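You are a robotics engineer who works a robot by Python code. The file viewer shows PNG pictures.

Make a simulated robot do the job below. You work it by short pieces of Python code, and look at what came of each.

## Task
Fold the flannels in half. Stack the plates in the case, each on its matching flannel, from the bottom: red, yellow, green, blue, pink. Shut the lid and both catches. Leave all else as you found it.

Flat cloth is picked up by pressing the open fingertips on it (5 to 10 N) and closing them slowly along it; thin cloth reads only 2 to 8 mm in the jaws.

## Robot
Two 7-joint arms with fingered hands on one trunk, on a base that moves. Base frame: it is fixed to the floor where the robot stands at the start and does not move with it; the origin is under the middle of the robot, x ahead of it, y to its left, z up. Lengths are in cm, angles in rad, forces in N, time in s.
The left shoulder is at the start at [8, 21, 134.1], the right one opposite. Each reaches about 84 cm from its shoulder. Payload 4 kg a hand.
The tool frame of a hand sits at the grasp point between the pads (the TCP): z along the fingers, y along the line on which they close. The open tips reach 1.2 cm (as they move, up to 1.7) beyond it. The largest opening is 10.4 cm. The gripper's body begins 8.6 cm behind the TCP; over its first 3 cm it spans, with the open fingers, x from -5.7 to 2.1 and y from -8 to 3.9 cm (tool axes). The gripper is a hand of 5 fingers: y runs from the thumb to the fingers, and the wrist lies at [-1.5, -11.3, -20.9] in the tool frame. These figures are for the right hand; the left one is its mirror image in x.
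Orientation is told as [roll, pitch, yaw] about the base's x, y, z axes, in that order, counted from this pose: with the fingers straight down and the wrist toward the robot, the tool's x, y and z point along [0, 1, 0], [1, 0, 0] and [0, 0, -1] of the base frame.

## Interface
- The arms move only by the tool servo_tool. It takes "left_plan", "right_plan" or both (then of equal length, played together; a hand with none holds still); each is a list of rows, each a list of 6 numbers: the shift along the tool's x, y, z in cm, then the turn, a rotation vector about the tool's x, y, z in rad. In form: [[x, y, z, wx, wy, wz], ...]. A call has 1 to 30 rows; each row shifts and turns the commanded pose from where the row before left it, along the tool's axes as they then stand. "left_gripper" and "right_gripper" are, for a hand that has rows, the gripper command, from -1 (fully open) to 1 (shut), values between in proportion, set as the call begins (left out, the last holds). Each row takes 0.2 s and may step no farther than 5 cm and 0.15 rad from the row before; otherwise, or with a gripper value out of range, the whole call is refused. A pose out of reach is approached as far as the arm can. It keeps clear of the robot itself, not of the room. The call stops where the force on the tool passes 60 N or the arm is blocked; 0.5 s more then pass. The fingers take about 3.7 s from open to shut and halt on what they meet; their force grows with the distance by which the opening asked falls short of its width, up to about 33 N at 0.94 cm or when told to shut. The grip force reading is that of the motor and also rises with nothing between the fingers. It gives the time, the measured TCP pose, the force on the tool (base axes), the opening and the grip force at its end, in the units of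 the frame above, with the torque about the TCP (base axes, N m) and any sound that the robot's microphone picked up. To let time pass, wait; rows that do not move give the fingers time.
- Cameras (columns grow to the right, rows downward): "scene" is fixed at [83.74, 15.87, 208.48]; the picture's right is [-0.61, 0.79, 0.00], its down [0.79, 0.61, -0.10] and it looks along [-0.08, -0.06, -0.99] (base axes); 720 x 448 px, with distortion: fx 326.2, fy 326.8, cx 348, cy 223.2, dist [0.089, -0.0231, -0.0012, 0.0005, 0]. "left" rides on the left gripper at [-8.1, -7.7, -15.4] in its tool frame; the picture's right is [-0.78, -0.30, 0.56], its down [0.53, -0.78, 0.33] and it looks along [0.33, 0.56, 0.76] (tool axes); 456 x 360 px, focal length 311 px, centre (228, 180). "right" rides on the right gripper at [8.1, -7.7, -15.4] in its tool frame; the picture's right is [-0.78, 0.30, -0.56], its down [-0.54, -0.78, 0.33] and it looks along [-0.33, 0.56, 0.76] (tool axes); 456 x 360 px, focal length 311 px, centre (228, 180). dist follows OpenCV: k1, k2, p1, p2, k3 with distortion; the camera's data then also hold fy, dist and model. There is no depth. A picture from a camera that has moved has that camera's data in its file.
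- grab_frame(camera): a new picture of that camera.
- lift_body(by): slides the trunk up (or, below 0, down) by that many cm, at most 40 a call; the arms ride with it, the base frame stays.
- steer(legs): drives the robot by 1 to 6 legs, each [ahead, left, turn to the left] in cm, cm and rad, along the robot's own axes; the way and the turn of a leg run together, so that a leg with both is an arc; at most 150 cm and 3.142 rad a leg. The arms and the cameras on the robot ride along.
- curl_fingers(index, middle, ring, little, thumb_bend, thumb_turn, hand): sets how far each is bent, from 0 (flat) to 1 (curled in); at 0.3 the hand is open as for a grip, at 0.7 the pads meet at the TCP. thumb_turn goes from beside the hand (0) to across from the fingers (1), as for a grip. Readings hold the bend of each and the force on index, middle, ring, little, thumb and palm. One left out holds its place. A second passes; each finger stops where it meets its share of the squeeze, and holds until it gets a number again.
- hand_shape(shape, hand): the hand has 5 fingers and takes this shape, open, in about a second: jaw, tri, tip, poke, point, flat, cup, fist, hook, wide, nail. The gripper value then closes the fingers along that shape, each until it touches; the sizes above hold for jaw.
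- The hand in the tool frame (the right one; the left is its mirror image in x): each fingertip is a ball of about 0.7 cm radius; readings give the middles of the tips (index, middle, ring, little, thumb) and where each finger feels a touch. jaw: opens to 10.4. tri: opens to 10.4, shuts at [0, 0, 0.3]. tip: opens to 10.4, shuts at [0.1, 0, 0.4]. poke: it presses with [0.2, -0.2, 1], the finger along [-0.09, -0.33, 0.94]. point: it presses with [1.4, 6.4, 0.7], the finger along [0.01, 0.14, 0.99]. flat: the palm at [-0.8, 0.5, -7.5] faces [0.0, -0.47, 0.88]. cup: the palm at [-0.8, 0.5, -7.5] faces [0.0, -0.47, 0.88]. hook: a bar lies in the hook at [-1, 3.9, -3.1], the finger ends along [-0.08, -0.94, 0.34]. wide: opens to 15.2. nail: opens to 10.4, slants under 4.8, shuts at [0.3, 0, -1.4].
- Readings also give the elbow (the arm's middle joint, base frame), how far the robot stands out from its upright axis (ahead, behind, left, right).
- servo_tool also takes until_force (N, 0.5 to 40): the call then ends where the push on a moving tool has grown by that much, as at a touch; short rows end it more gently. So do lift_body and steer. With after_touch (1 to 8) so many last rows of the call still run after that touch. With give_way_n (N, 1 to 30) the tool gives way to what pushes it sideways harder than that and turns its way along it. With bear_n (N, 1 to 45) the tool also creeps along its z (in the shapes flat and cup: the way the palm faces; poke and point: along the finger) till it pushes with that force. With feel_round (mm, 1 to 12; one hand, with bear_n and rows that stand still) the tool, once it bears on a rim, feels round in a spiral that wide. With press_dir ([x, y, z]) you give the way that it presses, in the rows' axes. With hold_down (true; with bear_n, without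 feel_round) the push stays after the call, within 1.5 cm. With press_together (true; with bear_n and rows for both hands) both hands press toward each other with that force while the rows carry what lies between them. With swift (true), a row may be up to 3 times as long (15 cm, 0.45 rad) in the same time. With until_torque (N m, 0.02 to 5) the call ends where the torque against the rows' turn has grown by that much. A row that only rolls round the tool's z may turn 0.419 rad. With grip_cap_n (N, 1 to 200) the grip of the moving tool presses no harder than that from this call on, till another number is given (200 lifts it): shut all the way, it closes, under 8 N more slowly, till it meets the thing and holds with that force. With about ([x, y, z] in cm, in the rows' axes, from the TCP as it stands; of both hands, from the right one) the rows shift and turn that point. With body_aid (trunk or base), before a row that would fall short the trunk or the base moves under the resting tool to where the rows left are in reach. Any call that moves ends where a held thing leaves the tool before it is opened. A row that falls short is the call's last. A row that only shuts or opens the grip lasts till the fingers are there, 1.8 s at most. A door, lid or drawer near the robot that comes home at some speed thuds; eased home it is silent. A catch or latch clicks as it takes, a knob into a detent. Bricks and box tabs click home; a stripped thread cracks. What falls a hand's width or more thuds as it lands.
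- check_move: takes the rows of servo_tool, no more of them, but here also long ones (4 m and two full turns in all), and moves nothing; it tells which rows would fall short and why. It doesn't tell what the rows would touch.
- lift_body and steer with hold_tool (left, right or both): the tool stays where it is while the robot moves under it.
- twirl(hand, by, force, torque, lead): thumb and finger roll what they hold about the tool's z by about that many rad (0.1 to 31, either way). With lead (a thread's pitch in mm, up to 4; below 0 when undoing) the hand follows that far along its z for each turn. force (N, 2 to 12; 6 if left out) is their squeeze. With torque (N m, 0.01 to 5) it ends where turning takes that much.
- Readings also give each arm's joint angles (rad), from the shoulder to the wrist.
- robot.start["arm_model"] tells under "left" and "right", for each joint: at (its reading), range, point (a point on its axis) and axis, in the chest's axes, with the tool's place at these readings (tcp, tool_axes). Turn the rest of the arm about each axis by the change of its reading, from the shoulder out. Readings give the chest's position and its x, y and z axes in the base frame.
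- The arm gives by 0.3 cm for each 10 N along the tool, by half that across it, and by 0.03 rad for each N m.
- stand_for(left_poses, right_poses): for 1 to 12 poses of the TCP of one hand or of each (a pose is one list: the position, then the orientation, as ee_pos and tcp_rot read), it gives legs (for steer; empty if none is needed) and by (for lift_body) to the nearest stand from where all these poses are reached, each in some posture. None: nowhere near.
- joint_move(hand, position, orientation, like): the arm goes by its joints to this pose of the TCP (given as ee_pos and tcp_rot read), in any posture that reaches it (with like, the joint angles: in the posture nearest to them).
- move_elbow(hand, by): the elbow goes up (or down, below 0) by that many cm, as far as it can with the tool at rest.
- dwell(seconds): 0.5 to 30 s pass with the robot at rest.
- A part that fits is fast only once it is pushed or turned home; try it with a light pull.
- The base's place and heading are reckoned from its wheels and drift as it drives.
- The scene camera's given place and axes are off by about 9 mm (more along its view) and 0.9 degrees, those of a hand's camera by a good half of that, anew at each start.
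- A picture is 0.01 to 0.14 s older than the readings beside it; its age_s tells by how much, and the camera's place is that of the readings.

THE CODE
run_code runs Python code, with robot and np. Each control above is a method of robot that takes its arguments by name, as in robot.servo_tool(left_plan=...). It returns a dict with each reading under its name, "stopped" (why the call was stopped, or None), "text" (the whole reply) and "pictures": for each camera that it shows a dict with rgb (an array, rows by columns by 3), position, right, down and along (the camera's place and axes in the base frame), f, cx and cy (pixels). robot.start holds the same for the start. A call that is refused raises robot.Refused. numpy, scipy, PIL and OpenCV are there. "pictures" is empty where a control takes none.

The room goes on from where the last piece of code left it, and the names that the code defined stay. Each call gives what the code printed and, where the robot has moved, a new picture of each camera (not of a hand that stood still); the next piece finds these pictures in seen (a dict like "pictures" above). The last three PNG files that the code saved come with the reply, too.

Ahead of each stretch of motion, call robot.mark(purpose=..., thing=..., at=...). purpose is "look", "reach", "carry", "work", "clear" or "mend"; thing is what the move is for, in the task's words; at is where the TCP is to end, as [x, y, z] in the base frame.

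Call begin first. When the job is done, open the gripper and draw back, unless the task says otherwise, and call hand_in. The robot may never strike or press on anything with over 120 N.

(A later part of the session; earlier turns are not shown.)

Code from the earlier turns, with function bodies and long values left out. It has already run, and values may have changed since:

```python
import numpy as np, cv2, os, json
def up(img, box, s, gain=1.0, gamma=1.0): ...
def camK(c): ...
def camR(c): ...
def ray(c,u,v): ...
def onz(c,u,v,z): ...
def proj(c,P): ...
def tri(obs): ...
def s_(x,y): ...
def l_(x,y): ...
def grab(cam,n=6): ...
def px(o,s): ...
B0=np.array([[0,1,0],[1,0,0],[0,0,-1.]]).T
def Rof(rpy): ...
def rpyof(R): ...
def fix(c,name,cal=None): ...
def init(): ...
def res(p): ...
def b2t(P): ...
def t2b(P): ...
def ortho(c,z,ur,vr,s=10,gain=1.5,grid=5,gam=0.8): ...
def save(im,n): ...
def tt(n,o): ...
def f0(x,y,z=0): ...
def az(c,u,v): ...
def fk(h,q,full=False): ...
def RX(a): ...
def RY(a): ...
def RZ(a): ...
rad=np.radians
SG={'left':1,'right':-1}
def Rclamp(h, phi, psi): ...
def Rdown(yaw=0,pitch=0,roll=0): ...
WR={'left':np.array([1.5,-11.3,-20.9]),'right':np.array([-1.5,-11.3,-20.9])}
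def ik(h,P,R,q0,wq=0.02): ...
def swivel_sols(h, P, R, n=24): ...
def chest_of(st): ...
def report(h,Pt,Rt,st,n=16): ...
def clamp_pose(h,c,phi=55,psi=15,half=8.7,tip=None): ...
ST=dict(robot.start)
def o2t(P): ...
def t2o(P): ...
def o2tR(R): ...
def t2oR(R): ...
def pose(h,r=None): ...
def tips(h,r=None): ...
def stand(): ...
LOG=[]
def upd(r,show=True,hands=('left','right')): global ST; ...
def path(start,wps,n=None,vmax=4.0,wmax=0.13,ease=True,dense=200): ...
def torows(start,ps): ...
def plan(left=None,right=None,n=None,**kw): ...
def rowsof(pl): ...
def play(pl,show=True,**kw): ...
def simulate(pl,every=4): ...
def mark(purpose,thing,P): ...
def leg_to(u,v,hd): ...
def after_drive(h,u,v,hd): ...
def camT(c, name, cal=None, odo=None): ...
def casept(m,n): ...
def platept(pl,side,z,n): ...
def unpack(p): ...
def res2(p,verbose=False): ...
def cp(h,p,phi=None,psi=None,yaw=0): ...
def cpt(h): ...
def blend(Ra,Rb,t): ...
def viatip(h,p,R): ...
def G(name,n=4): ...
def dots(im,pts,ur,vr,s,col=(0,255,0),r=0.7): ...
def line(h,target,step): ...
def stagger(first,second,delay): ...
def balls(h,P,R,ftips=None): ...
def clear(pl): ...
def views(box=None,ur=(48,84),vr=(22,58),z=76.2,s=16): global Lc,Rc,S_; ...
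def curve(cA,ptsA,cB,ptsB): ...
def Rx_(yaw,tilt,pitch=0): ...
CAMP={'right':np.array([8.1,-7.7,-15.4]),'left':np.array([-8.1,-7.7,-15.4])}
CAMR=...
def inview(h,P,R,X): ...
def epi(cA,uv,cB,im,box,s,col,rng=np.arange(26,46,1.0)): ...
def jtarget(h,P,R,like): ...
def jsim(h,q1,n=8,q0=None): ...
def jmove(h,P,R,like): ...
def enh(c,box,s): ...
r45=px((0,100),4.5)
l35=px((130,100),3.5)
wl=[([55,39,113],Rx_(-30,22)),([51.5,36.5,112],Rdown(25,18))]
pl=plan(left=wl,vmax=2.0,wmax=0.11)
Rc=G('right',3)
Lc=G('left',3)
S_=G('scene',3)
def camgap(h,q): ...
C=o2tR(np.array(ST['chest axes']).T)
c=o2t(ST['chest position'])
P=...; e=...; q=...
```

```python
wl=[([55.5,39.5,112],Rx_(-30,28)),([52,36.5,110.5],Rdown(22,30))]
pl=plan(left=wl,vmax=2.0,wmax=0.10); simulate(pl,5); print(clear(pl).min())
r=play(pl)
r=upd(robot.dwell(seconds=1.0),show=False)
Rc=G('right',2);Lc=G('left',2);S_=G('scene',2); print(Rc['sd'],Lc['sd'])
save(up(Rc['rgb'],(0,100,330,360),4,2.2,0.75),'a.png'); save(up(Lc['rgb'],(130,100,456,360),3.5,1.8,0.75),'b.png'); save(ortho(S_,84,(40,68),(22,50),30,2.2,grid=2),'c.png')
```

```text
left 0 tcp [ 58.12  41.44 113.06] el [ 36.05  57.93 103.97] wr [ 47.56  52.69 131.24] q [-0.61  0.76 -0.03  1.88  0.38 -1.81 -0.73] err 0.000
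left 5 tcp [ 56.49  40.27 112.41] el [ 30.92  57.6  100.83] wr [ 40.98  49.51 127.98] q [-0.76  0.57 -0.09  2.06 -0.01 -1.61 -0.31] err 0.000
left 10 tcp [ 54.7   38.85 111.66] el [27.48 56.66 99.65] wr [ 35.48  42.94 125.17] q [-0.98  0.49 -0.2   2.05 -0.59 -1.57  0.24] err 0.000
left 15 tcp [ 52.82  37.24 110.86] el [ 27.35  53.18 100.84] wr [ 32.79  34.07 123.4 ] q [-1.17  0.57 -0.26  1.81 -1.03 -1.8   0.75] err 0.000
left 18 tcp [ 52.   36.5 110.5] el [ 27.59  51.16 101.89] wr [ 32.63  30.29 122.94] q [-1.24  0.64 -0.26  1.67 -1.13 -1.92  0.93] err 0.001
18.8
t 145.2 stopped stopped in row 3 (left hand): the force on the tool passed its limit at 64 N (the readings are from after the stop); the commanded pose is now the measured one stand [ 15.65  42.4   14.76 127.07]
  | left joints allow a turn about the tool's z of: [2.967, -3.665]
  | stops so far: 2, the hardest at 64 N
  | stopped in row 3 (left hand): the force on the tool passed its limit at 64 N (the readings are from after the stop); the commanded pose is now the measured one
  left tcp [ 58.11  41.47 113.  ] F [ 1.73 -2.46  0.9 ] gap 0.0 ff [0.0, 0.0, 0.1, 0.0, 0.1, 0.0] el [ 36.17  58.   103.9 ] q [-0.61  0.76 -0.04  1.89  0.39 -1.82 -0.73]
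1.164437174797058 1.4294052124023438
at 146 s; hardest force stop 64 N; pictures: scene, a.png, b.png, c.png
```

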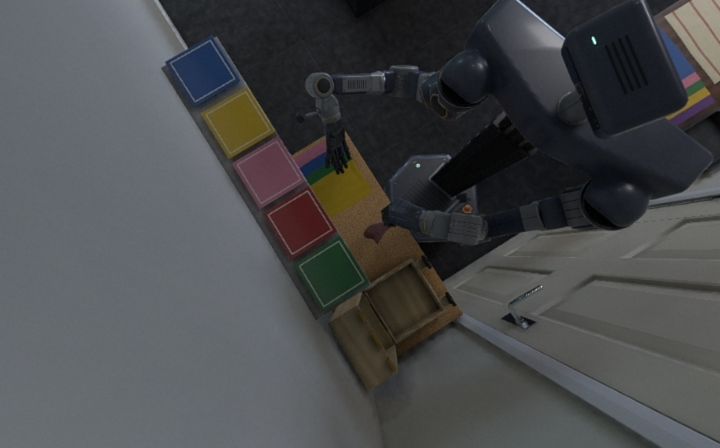

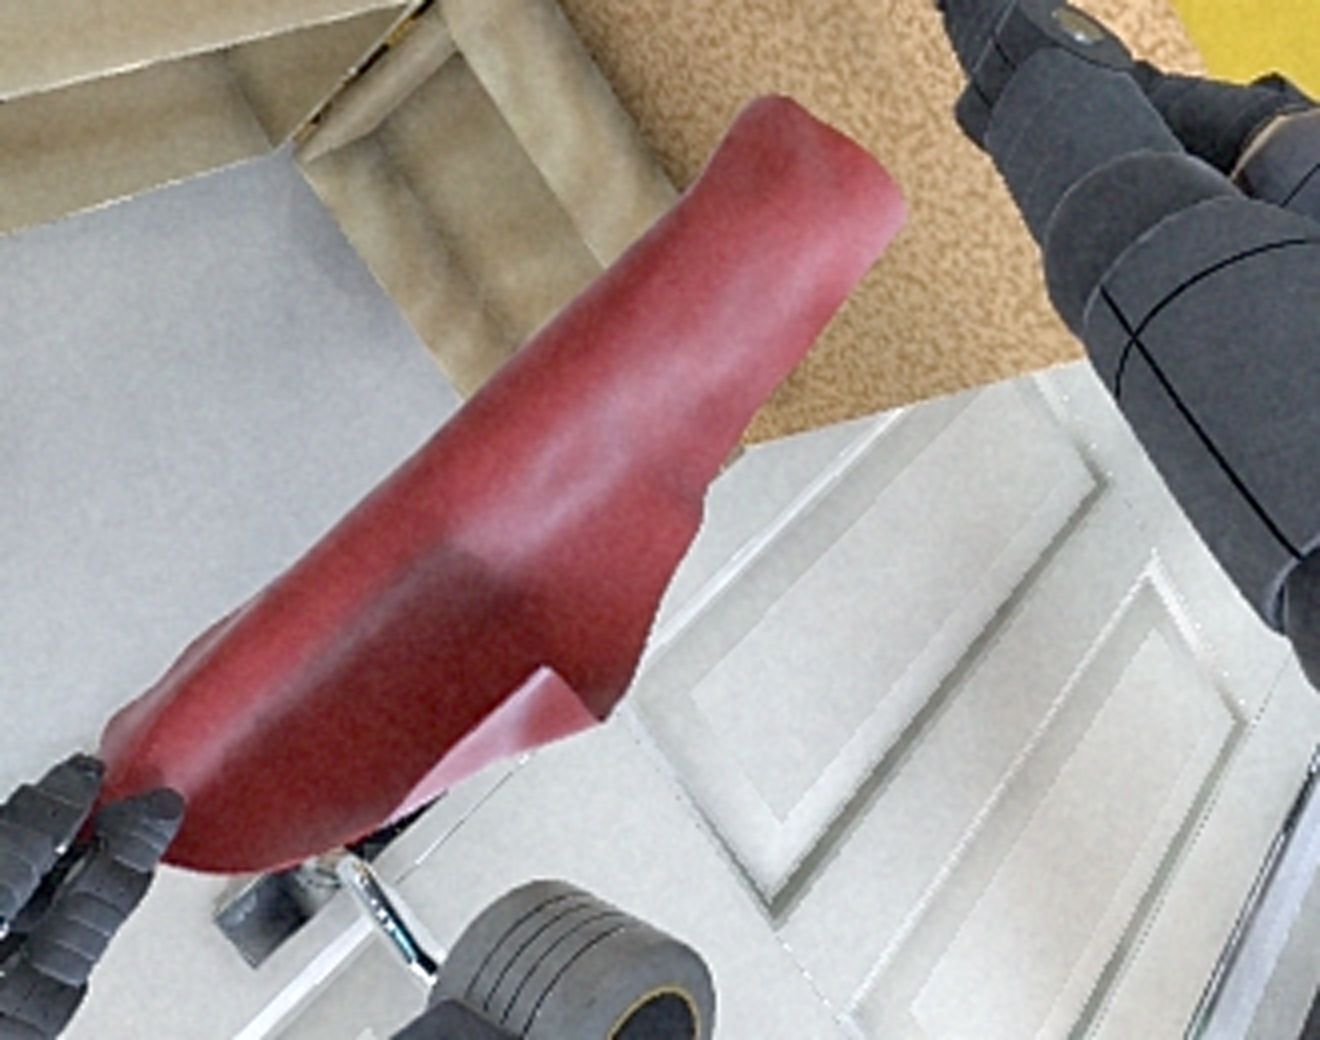

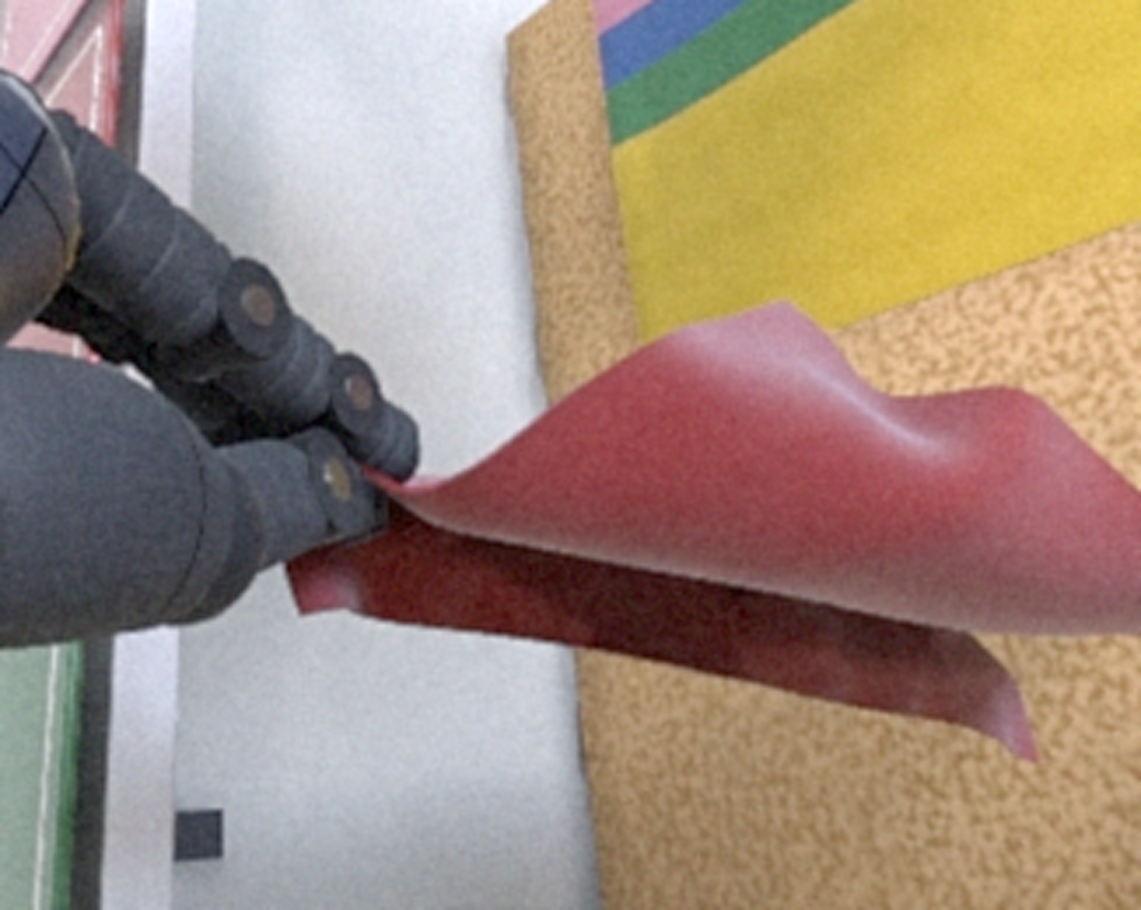

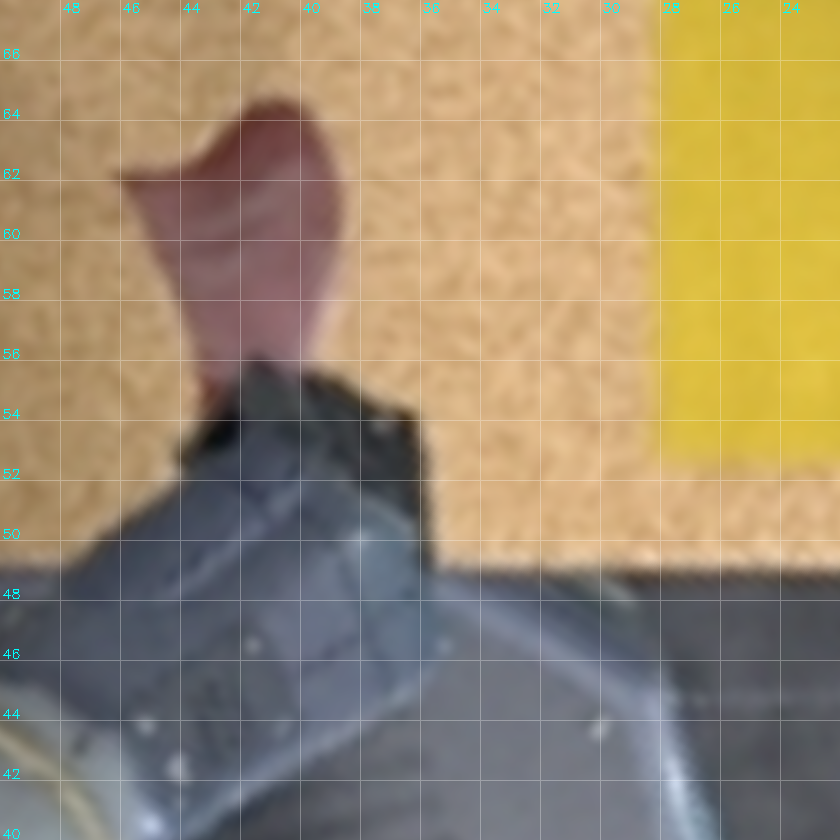

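```python
S_=G('scene',8)
save(up(S_['rgb'],(410,180,530,270),10,2.6,0.7),'a.png')
for r_ in LOG[-5:]: print(r_['time'],r_.get('left_wrist_force'),r_.get('left_ft_torque'),r_.get('left_fingertips'),r_.get('left_finger_force'),r_.get('left_touch'))
print(LOG[-1]['text'])
q=np.array(ST['left_joint angles']); C=o2tR(np.array(ST['chest axes']).T); c=o2t(ST['chest position']); P,R,pts,ax=fk('left',q,True)
for n,X_ in [('cam',P+R@CAMP['left']),('wrist',pts[5]),('elbow',pts[3])]:
    X_=C@X_+c; print(n,X_,(proj(S_,t2b(X_))[0]-[410,180]+.5)*10)
```

```text
132.7 [1.9, -2.8, 1.5] [0.46, 0.08, -0.22] [[-0.96, 0.03, 0.39], [0.88, 0.22, 0.3], [2.47, -0.54, -6.48], [3.7, -0.52, -7.05], [0.04, -0.14, 0.21]] 32.7 None
138.8 [2.4, -3.0, 0.3] [0.62, 0.22, -0.06] [[-1.01, 0.12, 0.38], [0.88, 0.22, 0.3], [2.47, -0.54, -6.48], [3.7, -0.52, -7.05], [0.04, -0.14, 0.21]] 33.0 None
140.6 [2.6, -2.9, 0.3] [0.6, 0.24, -0.08] [[-1.01, 0.12, 0.38], [0.88, 0.22, 0.3], [2.47, -0.54, -6.48], [3.7, -0.52, -7.05], [0.04, -0.14, 0.21]] 33.6 None
145.2 [0.8, -2.9, 0.9] [0.74, -0.06, 0.02] [[-1.03, 0.18, 0.39], [0.88, 0.22, 0.3], [2.52, -0.41, -6.51], [3.7, -0.52, -7.05], [0.04, -0.14, 0.21]] 32.7 None
146.5 [0.8, -2.7, 0.8] [0.72, -0.06, 0.01] [[-1.03, 0.18, 0.39], [0.88, 0.22, 0.3], [2.52, -0.41, -6.51], [3.7, -0.52, -7.05], [0.04, -0.14, 0.21]] 33.3 None
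time: 146.5
left_ee_pos: [68.42, 18.48, 113.01]
left_tcp_rot: [0.393, -0.129, -1.623]
left_wrist_force: [0.8, -2.7, 0.8]
left_mean force: [0.76, -2.8, 0.86]
left_ft_torque: [0.72, -0.06, 0.01]
left_finger_gap: 0.0
left_finger_force: 33.3
left_shape: tri
left_bend: [0.7, 0.71, 1.0, 1.0, 0.7, 1.0]
left_finger forces: [0.0, 0.0, 0.0, 0.0, 0.0, 0.0]
left_fingertips: [[-1.03, 0.18, 0.39], [0.88, 0.22, 0.3], [2.52, -0.41, -6.51], [3.7, -0.52, -7.05], [0.04, -0.14, 0.21]]
left_joint angles: [-0.609, 0.759, -0.037, 1.894, 0.386, -1.826, -0.73]
left_elbow: [53.6, 41.6, 103.9]
right_ee_pos: [59.75, -2.16, 105.24]
right_tcp_rot: [1.489, 1.169, -0.269]
right_wrist_force: [1.0, 0.9, -0.7]
right_mean force: [0.98, 0.94, -0.76]
right_ft_torque: [-0.14, -0.21, 0.19]
right_finger_gap: 4.01
right_finger_force: 0.1
right_shape: fingers
right_bend: [0.07, 0.08, 0.1, 0.09, 0.73, 0.06]
right_finger forces: [0.0, 0.0, 0.0, 0.0, 0.1, 0.1]
right_fingertips: [[0.99, 8.7, -1.32], [-1.06, 9.48, -1.04], [-3.04, 8.68, -1.33], [-5.19, 6.97, -2.89], [4.21, 5.65, -4.71]]
right_joint angles: [1.784, 0.702, -1.065, 1.635, 1.674, -1.925, 1.283]
right_elbow: [27.7, -5.1, 103.5]
trunk travel left (down, up): [-64.6, 19.4]
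robot x, y, heading: [28.94, 34.1, -0.097]
stands out: [44.0, 27.0, 30.0, 58.0]
chest position: [29.18, 33.6, 127.07]
chest axes: [[0.9955, -0.0944, -0.0017], [0.0944, 0.9955, 0.0016], [0.0015, -0.0018, 1.0]]
stops so far: 2, the hardest at 64 N
cam [ 42.23  46.23 123.15] [461.01 201.01]
wrist [ 47.24  52.76 131.38] [556.52 490.19]
elbow [ 36.05  57.96 103.96] [629.78 504.51]
at 146 s; pictures: a.png
```

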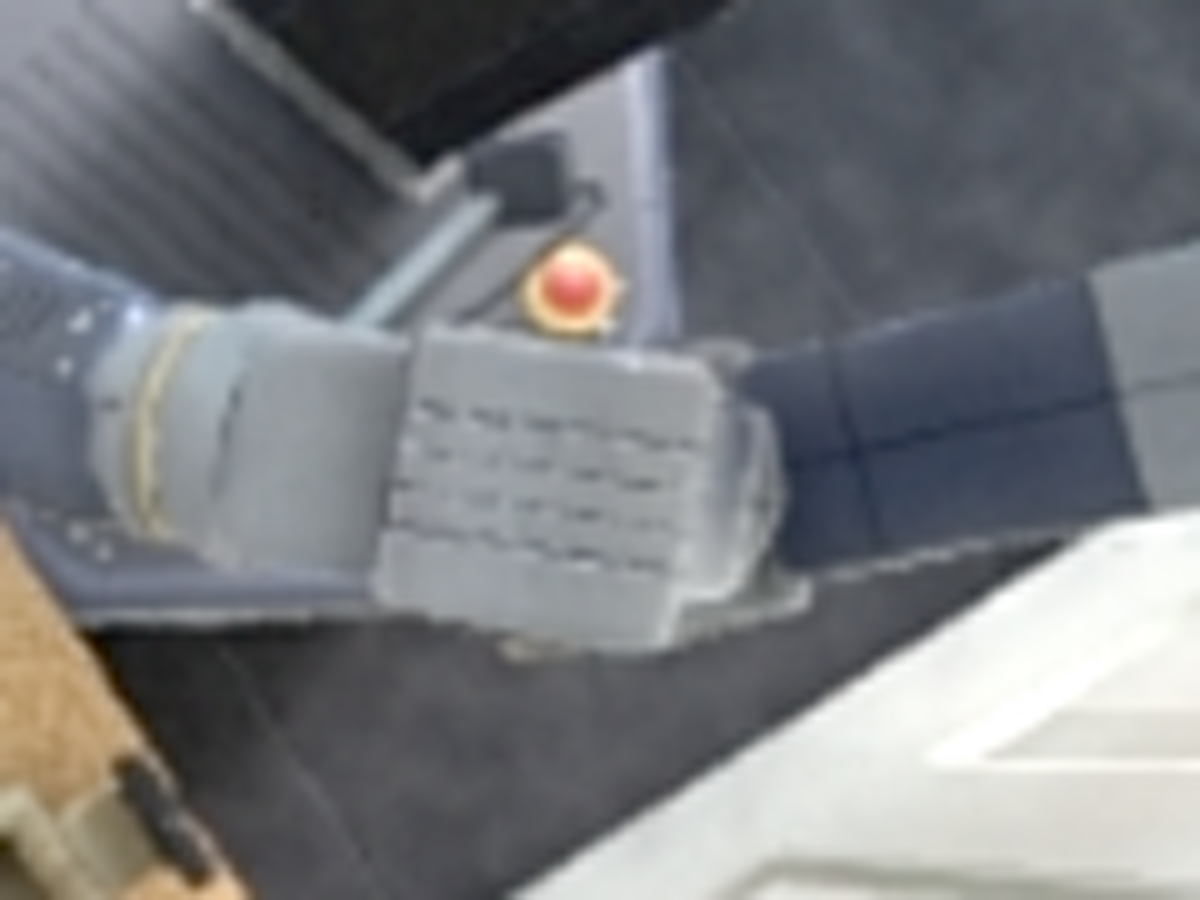

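```python
wl=[([55.5,39.5,112],Rx_(-30,28)),([52,36.5,110.5],Rdown(22,30))]
s=pose('left'); ps=path(s,wl,vmax=1.8,wmax=0.09)
a=(s[0]+[0,0,-0.1],s[1])
r=play({'left':[s,s,s,a]+ps},left_gripper=1.0,grip_cap_n=12); print(ST['left_fingertips'],ST['left_finger_force'])
```

```text
t 151.2 stopped None stand [ 15.65  42.4   14.76 127.07]
  | left hand out of reach, approached as far as the arm can: row 23 (row 23: the arm would meet the other arm; short by 0.4 cm and 0.07 rad)
  | left joints allow a turn about the tool's z of: [4.014, 0.0]
  | stops so far: 2, the hardest at 64 N
  left tcp [ 52.53  36.85 110.76] F [ 1.75 -1.92  0.3 ] gap 0.0 ff [0.0, 0.0, 0.0, 0.0, 0.1, 0.1] el [ 27.74  52.53 101.3 ] q [-1.19  0.6  -0.29  1.76 -1.08 -1.87  0.83]
[[-1.03, 0.23, 0.38], [0.66, 0.19, 0.49], [2.52, -0.41, -6.51], [3.7, -0.52, -7.05], [-0.22, -0.42, 0.38]] 11.9
at 152 s; pictures: scene, left
```

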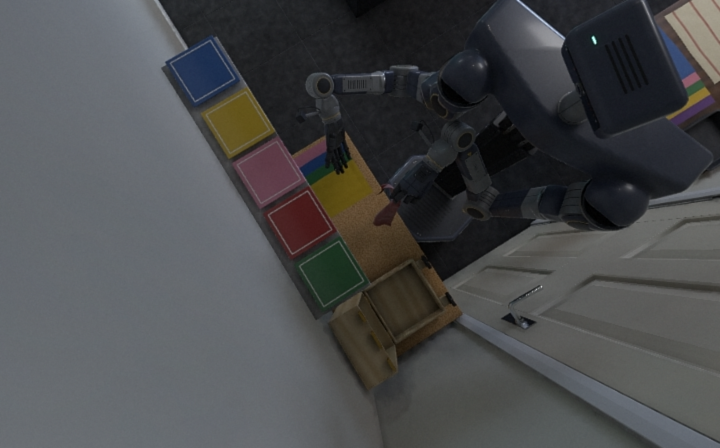

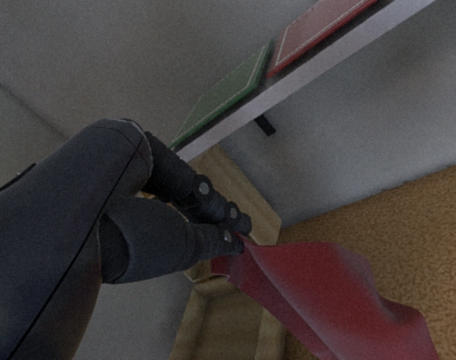

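```python
Rc=G('right',1);Lc=G('left',1);S_=G('scene',2)
save(up(Rc['rgb'],(0,100,330,360),4,2.2,0.75),'a.png'); save(up(Lc['rgb'],(130,100,456,360),3.5,1.8,0.75),'b.png'); save(ortho(S_,84,(40,68),(22,50),30,2.2,grid=2),'c.png')
```

```text
at 154 s; pictures: a.png, b.png, c.png
```

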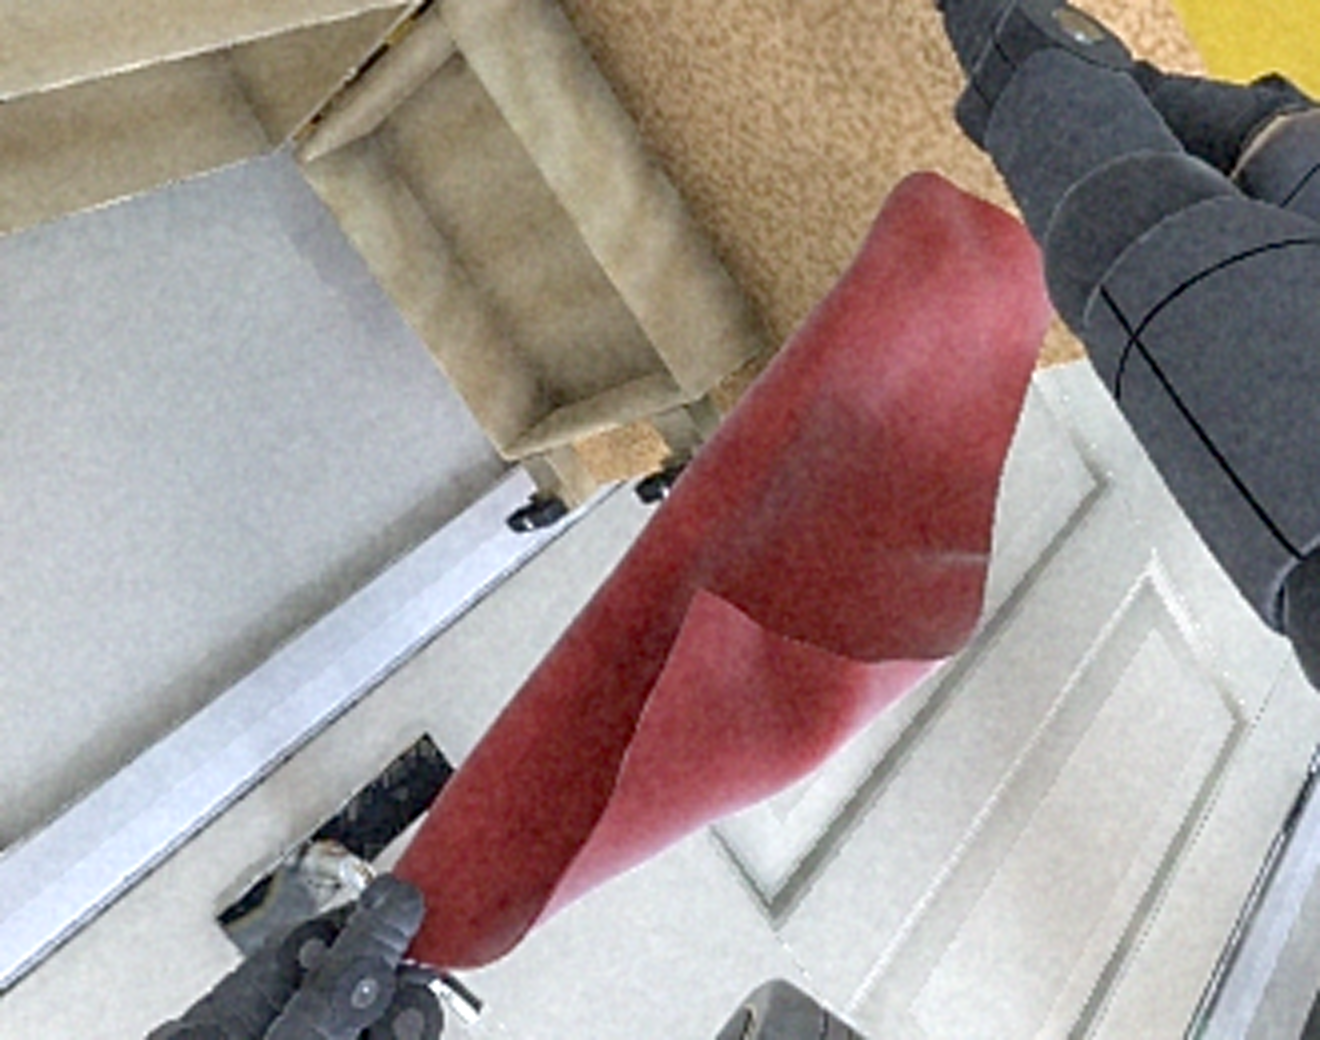

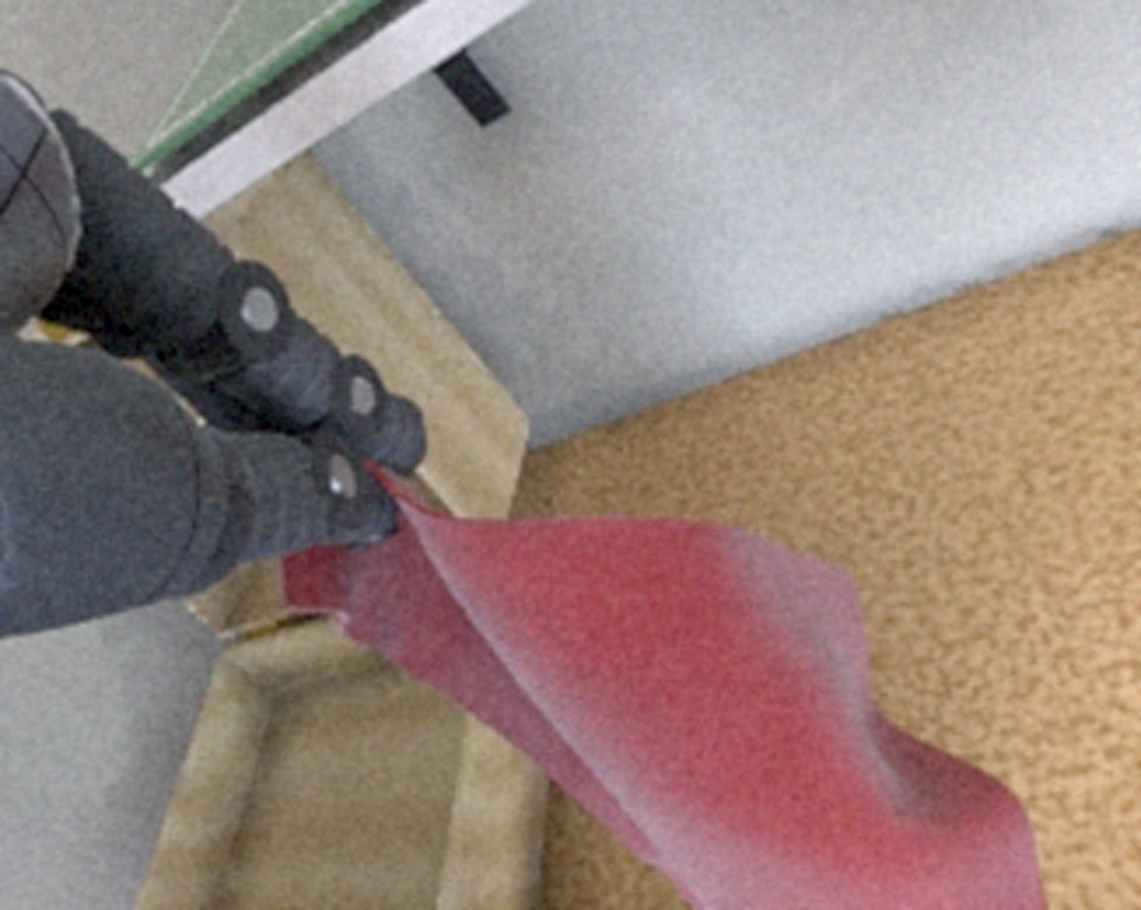

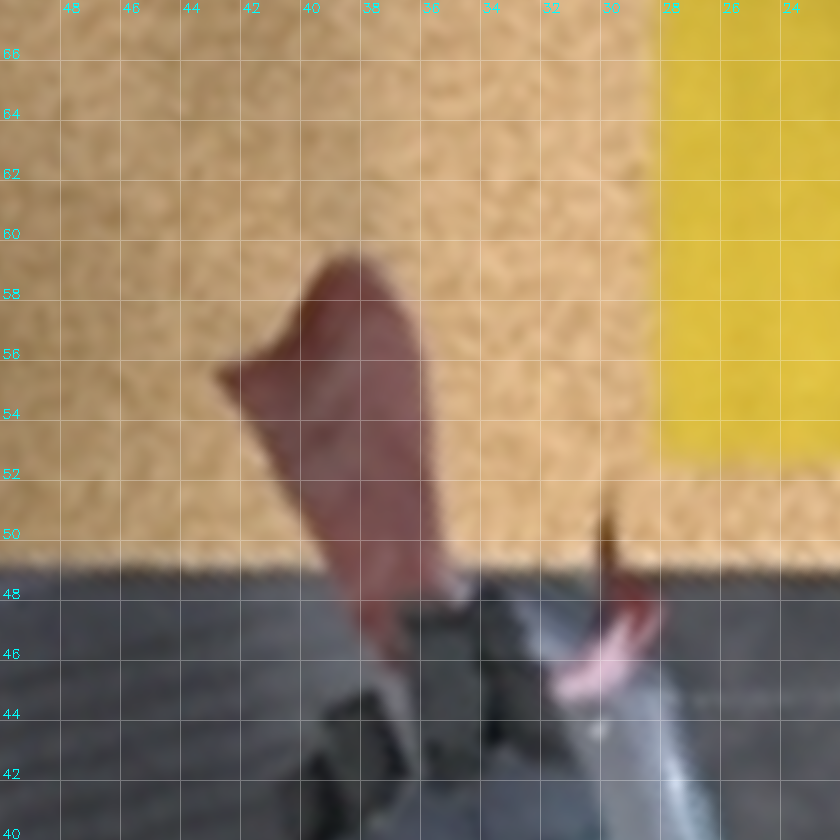

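```python
wl=[([52.5,39,108],Rdown(20,28)),([60,38.5,99.5],Rdown(18,25)),([67,40,91.5],Rdown(15,22)),([73,45,84.5],Rdown(12,22)),([77,51,80],Rdown(10,24))]
pl=plan(left=wl,vmax=2.0,wmax=0.09); simulate(pl,6); print(clear(pl).min()); print(robot.check_move(**rowsof(pl))['text'].split('\n')[0])
mark('mend','red flannel',wl[-1][0])
r=play(pl)
Rc=G('right',3);Lc=G('left',3);S_=G('scene',3)
save(up(Rc['rgb'],(60,0,330,220),4.5,2.2,0.75),'a.png'); save(up(Lc['rgb'],(130,100,456,360),3.5,1.8,0.75),'b.png'); save(ortho(S_,76.2,(44,76),(22,60),25,2.2,grid=2),'c.png')
```

```text
left 0 tcp [ 52.52  37.34 110.28] el [ 27.53  52.75 101.09] wr [ 32.79  32.68 122.84] q [-1.18  0.59 -0.28  1.76 -1.07 -1.86  0.85] err 0.000
left 6 tcp [ 57.58  38.59 101.78] el [26.38 55.97 99.5 ] wr [ 38.79  33.86 115.66] q [-1.08  0.47 -0.2   1.61 -0.96 -1.64  1.04] err 0.000
left 12 tcp [65.43 39.47 93.3 ] el [27.57 57.   99.6 ] wr [ 47.18  35.89 108.22] q [-0.94  0.48 -0.14  1.32 -0.85 -1.29  1.12] err 0.000
left 18 tcp [72.27 44.2  85.33] el [29.1  58.53 99.81] wr [ 54.02  41.72 100.47] q [-0.76  0.5  -0.1   1.03 -0.85 -0.91  1.16] err 0.000
left 24 tcp [77. 51. 80.] el [ 30.84  60.39 100.25] wr [58.15 49.2  94.49] q [-0.58  0.53 -0.1   0.78 -0.98 -0.57  1.25] err 0.001
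9.5
every row is in reach
t 159.2 stopped None stand [ 15.65  42.4   14.76 127.07]
  | left joints allow a turn about the tool's z of: [0.349, -0.873]
  | stops so far: 2, the hardest at 64 N
  left tcp [76.98 50.97 79.97] F [ 1.89 -2.62  1.4 ] gap 0.0 ff [0.0, 0.0, 0.0, 0.0, 0.0, 0.0] el [ 30.67  60.76 100.  ] q [-0.57  0.52 -0.11  0.81 -0.96 -0.58  1.24]
at 159 s; pictures: scene, left, a.png, b.png, c.png
```

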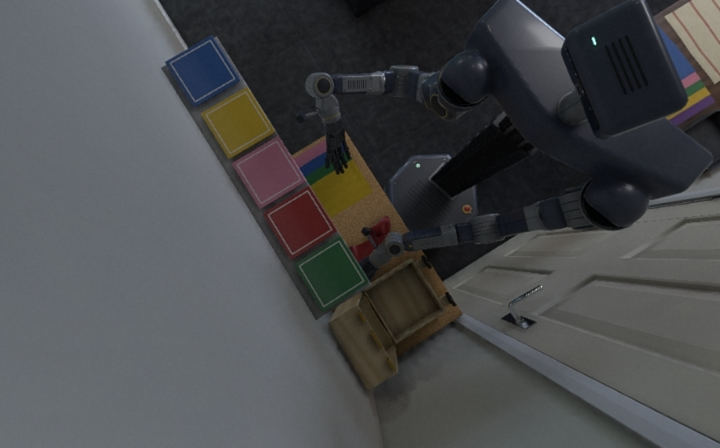

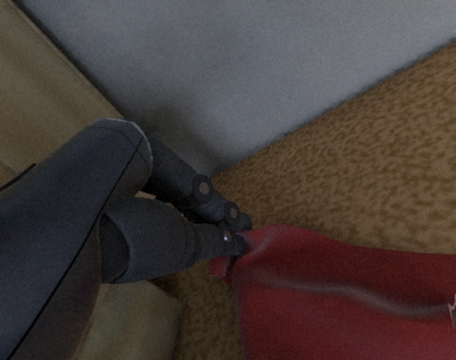

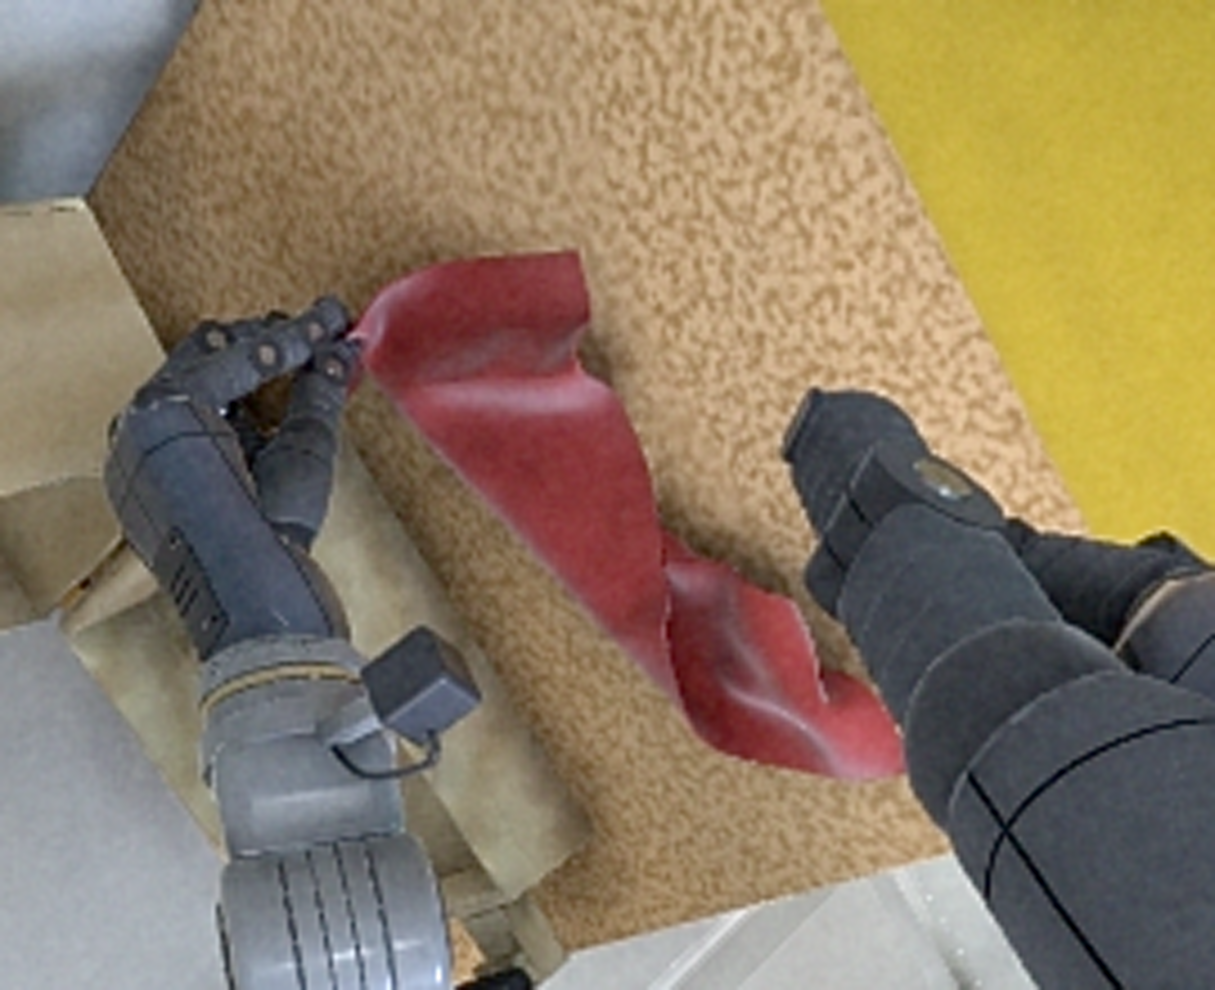

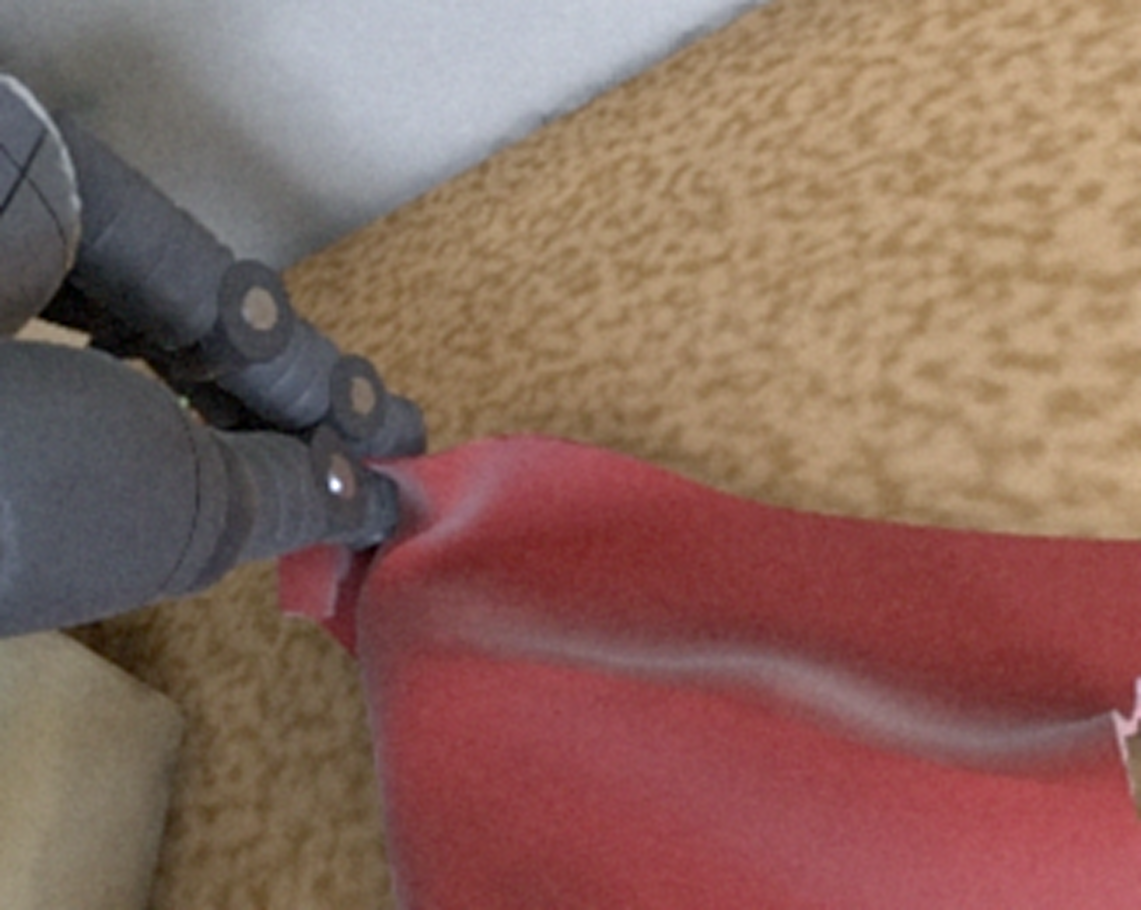

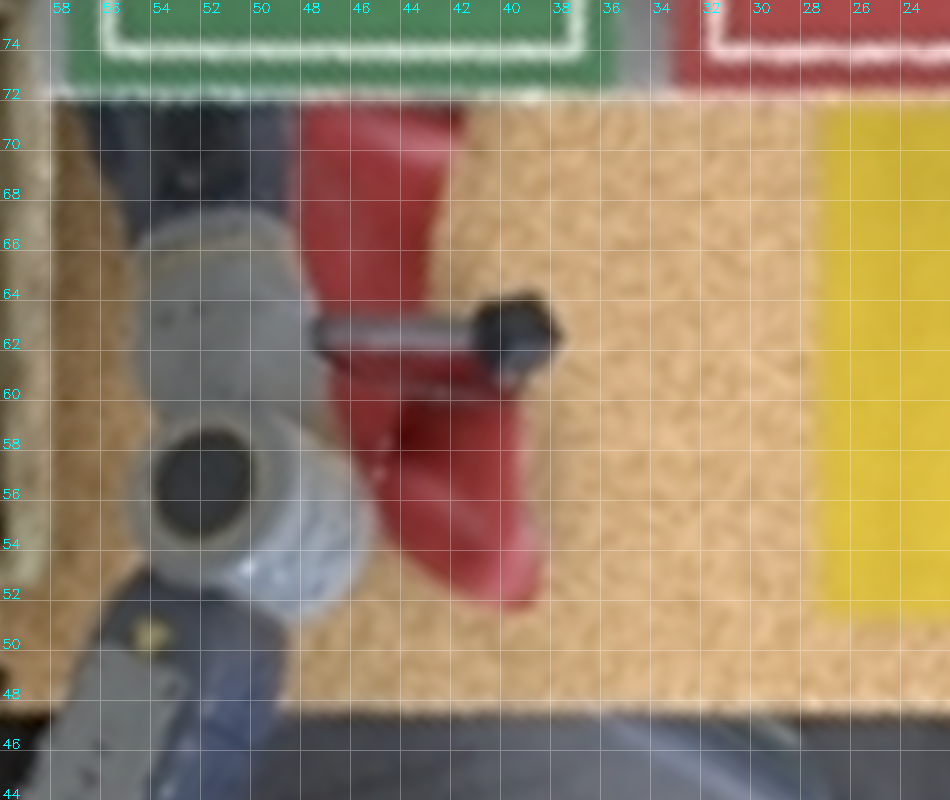

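```python
save(np.hstack([ortho(Rc,76.0,(62,86),(30,56),30,2.2,grid=2),ortho(Lc,76.0,(62,86),(30,56),30,2.0,grid=2)]),'a.png')
rr=px((60,0),4.5)
print('corner',b2t(onz(Rc,*rr(578,251),76.0)),b2t(onz(Rc,*rr(589,320),76.0)))
P,e=tri([(Lc,*l35(1115,712)),(Rc,*rr(580,370))]); print('ridge end',b2t(P),e)
TRI={'left':np.array([[-0.9,0.2,0.4],[0.9,0.2,0.4],[2.5,-0.5,-6.5],[3.7,-0.5,-7],[0,-0.6,0.35]])}; TRI['right']=TRI['left']*[-1,1,1]
def Rh(h,yo,pitch,ro):
    # yo, ro: yaw and roll that carry the wrist outward
    s=SG[h]; return RZ(rad(-s*yo))@RY(-rad(pitch))@RX(rad(-s*ro))@B0
def gap2(A,B): return min(np.linalg.norm(a-b)-ra-rb for a,ra in A for b,rb in B)
for yl,rl,yr,rr_ in [(0,0,20,25),(0,5,20,25),(5,5,15,25),(10,0,20,20),(0,5,10,30),(0,8,25,20),(0,0,30,20),(10,5,20,20)]:
    out=[]
    for pitch in (0,20,30):
        Rl,Rr_=Rh('left',yl,pitch,rl),Rh('right',yr,pitch,rr_); Pl,Pr=np.array([60,75.5,80]),np.array([60,63.8,80])
        out.append(gap2(balls('left',Pl,Rl,TRI['left']),balls('right',Pr,Rr_,TRI['right'])))
    print(yl,rl,yr,rr_,np.array(out),'Lwrist',Pl+Rl@WR['left'],'R little',Pr+Rr_@[-5.8,0,-5],Pr+Rr_@[-5.8,3,-5])
```

```text
corner [74.23 40.74 76.  ] [72.14 41.98 76.  ]
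ridge end [70.76 41.53 78.4 ] [array([5.8, 6.9]), array([-1.3, -0.8])]
0 0 20 25 [1.68 3.52 4.25] Lwrist [39.76 77.   92.45] R little [61.54 56.52 81.8 ] [63.98 57.41 83.3 ]
0 5 20 25 [2.93 4.84 5.59] Lwrist [39.87 78.82 92.27] R little [61.54 56.52 81.8 ] [63.98 57.41 83.3 ]
5 5 15 25 [3.   4.88 5.62] Lwrist [40.23 80.56 92.27] R little [60.9  56.41 81.8 ] [63.41 57.08 83.3 ]
10 0 20 20 [1.81 4.45 5.5 ] Lwrist [40.33 80.49 92.45] R little [61.17 56.61 82.35] [63.61 57.5  83.85]
0 5 10 30 [3.06 4.02 4.4 ] Lwrist [39.87 78.82 92.27] R little [60.6  56.27 81.24] [63.16 56.72 82.74]
0 8 25 20 [3.01 5.38 6.32] Lwrist [39.97 79.89 92.09] R little [61.8  56.74 82.35] [64.15 57.83 83.85]
0 0 30 20 [1.62 4.35 5.42] Lwrist [39.76 77.   92.45] R little [62.4  56.92 82.35] [64.65 58.22 83.85]
10 5 20 20 [3.01 5.8  6.9 ] Lwrist [40.75 82.26 92.27] R little [61.17 56.61 82.35] [63.61 57.5  83.85]
at 159 s; pictures: a.png
```

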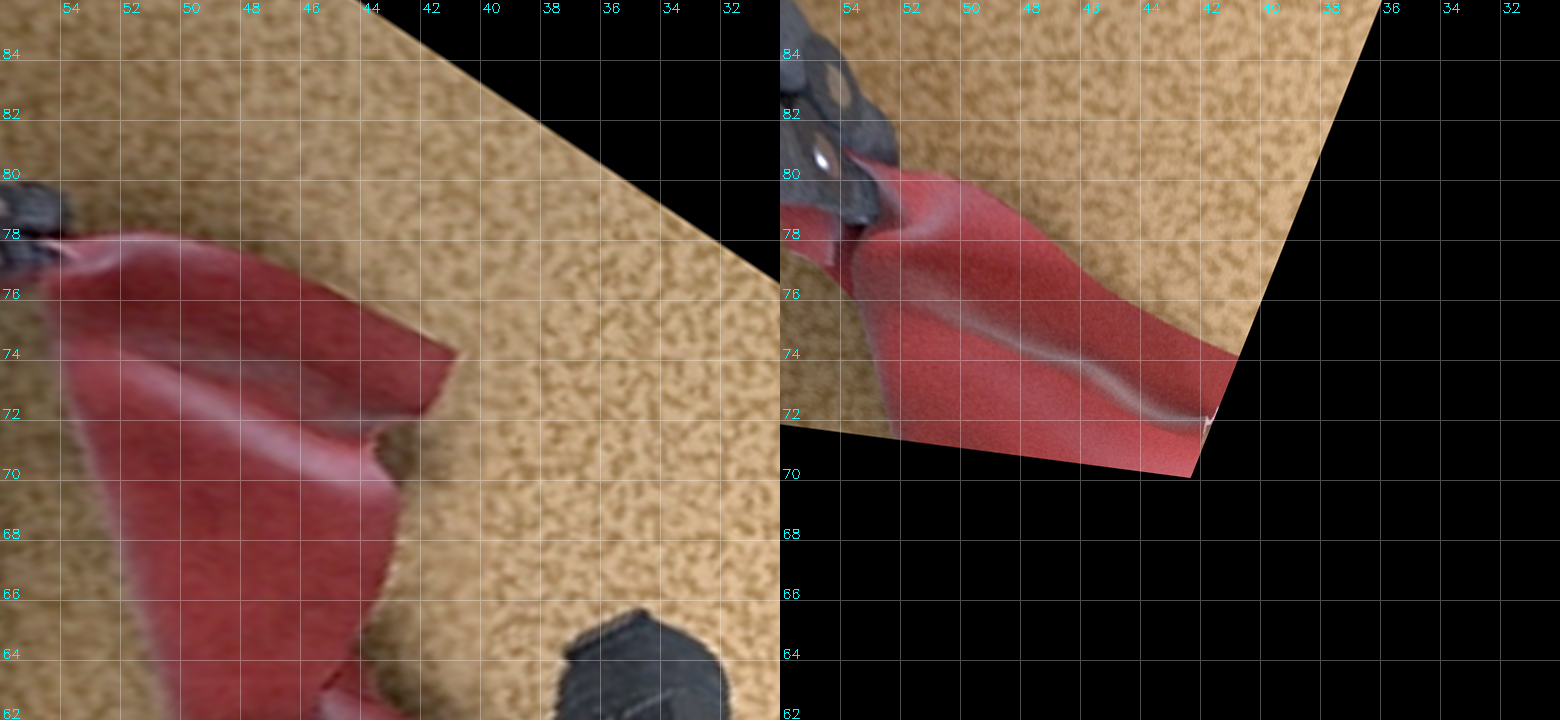

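```python
mark('mend','red flannel',[62,27,96])
r=upd(robot.hand_shape(shape='tri',hand='right'),show=False)
wl=[([71,50,87],Rh('left',5,20,0)),([64,48,98],Rh('left',20,15,5))]
wr=[([59,24,99],Rh('right',35,15,35))]
pl=plan(left=wl,right=wr,vmax=2.0,wmax=0.11); simulate(pl,5); print(clear(pl)); ck=robot.check_move(**rowsof(pl))['text'].split('\n')[0]; print(ck)
assert ck=='every row is in reach'
r=play(pl,right_gripper=0.1)
Rc=G('right',3);Lc=G('left',3);S_=G('scene',3)
save(up(Rc['rgb'],(0,0,456,360),3,2.2,0.75),'a.png'); save(up(Lc['rgb'],(130,60,456,360),3.5,1.8,0.75),'b.png'); save(ortho(S_,92,(48,76),(26,56),28,2.2,grid=2),'c.png')
```

```text
left 0 tcp [76.62 50.92 80.31] el [30.47 60.73 99.99] wr [57.82 49.33 94.89] q [-0.57  0.51 -0.11  0.82 -0.93 -0.58  1.2 ] err 0.001
left 5 tcp [72.57 50.3  84.96] el [26.49 62.83 98.3 ] wr [ 54.47  52.01 100.39] q [-0.49  0.36 -0.15  1.22 -0.45 -0.65  0.61] err 0.000
left 10 tcp [68.74 49.48 90.18] el [24.8  63.92 97.81] wr [ 51.96  54.31 106.41] q [-0.4   0.29 -0.19  1.51 -0.1  -0.84  0.22] err 0.000
left 15 tcp [65.31 48.47 95.64] el [25.25 64.22 97.92] wr [ 50.26  56.08 112.49] q [-0.35  0.31 -0.2   1.71  0.12 -1.09  0.03] err 0.000
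left 18 tcp [64. 48. 98.] el [26.12 64.24 98.14] wr [ 49.79  56.69 115.06] q [-0.34  0.34 -0.2   1.77  0.19 -1.2  -0.02] err 0.000
right 0 tcp [ 57.16  19.2  105.12] el [ 28.18   5.13 103.57] wr [ 54.74  -2.01 115.72] q [ 1.77  0.7  -1.06  1.62  1.67 -1.91  1.24] err 0.000
right 5 tcp [ 57.68  20.55 103.4 ] el [ 28.49   6.3  102.68] wr [ 55.15  -0.1  115.02] q [ 1.75  0.65 -1.07  1.66  1.58 -1.82  0.76] err 0.000
right 10 tcp [ 58.22  21.98 101.58] el [ 28.34   8.03 101.53] wr [ 55.     1.91 114.04] q [ 1.75  0.58 -1.08  1.7   1.53 -1.72  0.24] err 0.000
right 15 tcp [58.77 23.4  99.76] el [ 27.81  10.34 100.24] wr [ 54.44   3.77 112.57] q [ 1.77  0.49 -1.11  1.74  1.5  -1.65 -0.29] err 0.000
right 18 tcp [59. 24. 99.] el [27.52 11.48 99.71] wr [ 54.16   4.47 111.78] q [ 1.79  0.45 -1.13  1.75  1.5  -1.63 -0.52] err 0.000
[19.5 19.  18.5 18.2 18.  17.9 18.  18.1 18.2 18.4 18.7 19.  19.3 19.7 20.1 19.3 18.3 17.6 17.2]
every row is in reach
t 164.6 stopped None stand [ 15.65  42.4   14.76 127.08]
  | left joints allow a turn about the tool's z of: [3.316, -3.491]
  | right joints allow a turn about the tool's z of: [3.84, -2.618]
  | stops so far: 2, the hardest at 64 N
  left tcp [64.04 48.05 97.97] F [ 1.99 -2.9  -0.4 ] gap 0.0 ff [0.0, 0.1, 0.1, 0.1, 0.0, 0.0] el [26.02 64.37 98.1 ] q [-0.33  0.33 -0.21  1.78  0.2  -1.2  -0.03]
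  right tcp [58.99 24.05 98.96] F [0.09 1.84 0.6 ] gap 4.48 ff [0.0, 0.0, 0.0, 0.1, 0.1, 0.1] el [28.75 14.41 98.5 ] q [ 1.68  0.36 -0.93  1.76  1.41 -1.74 -0.54]
at 167 s; pictures: scene, right, left, a.png, b.png, c.png
```

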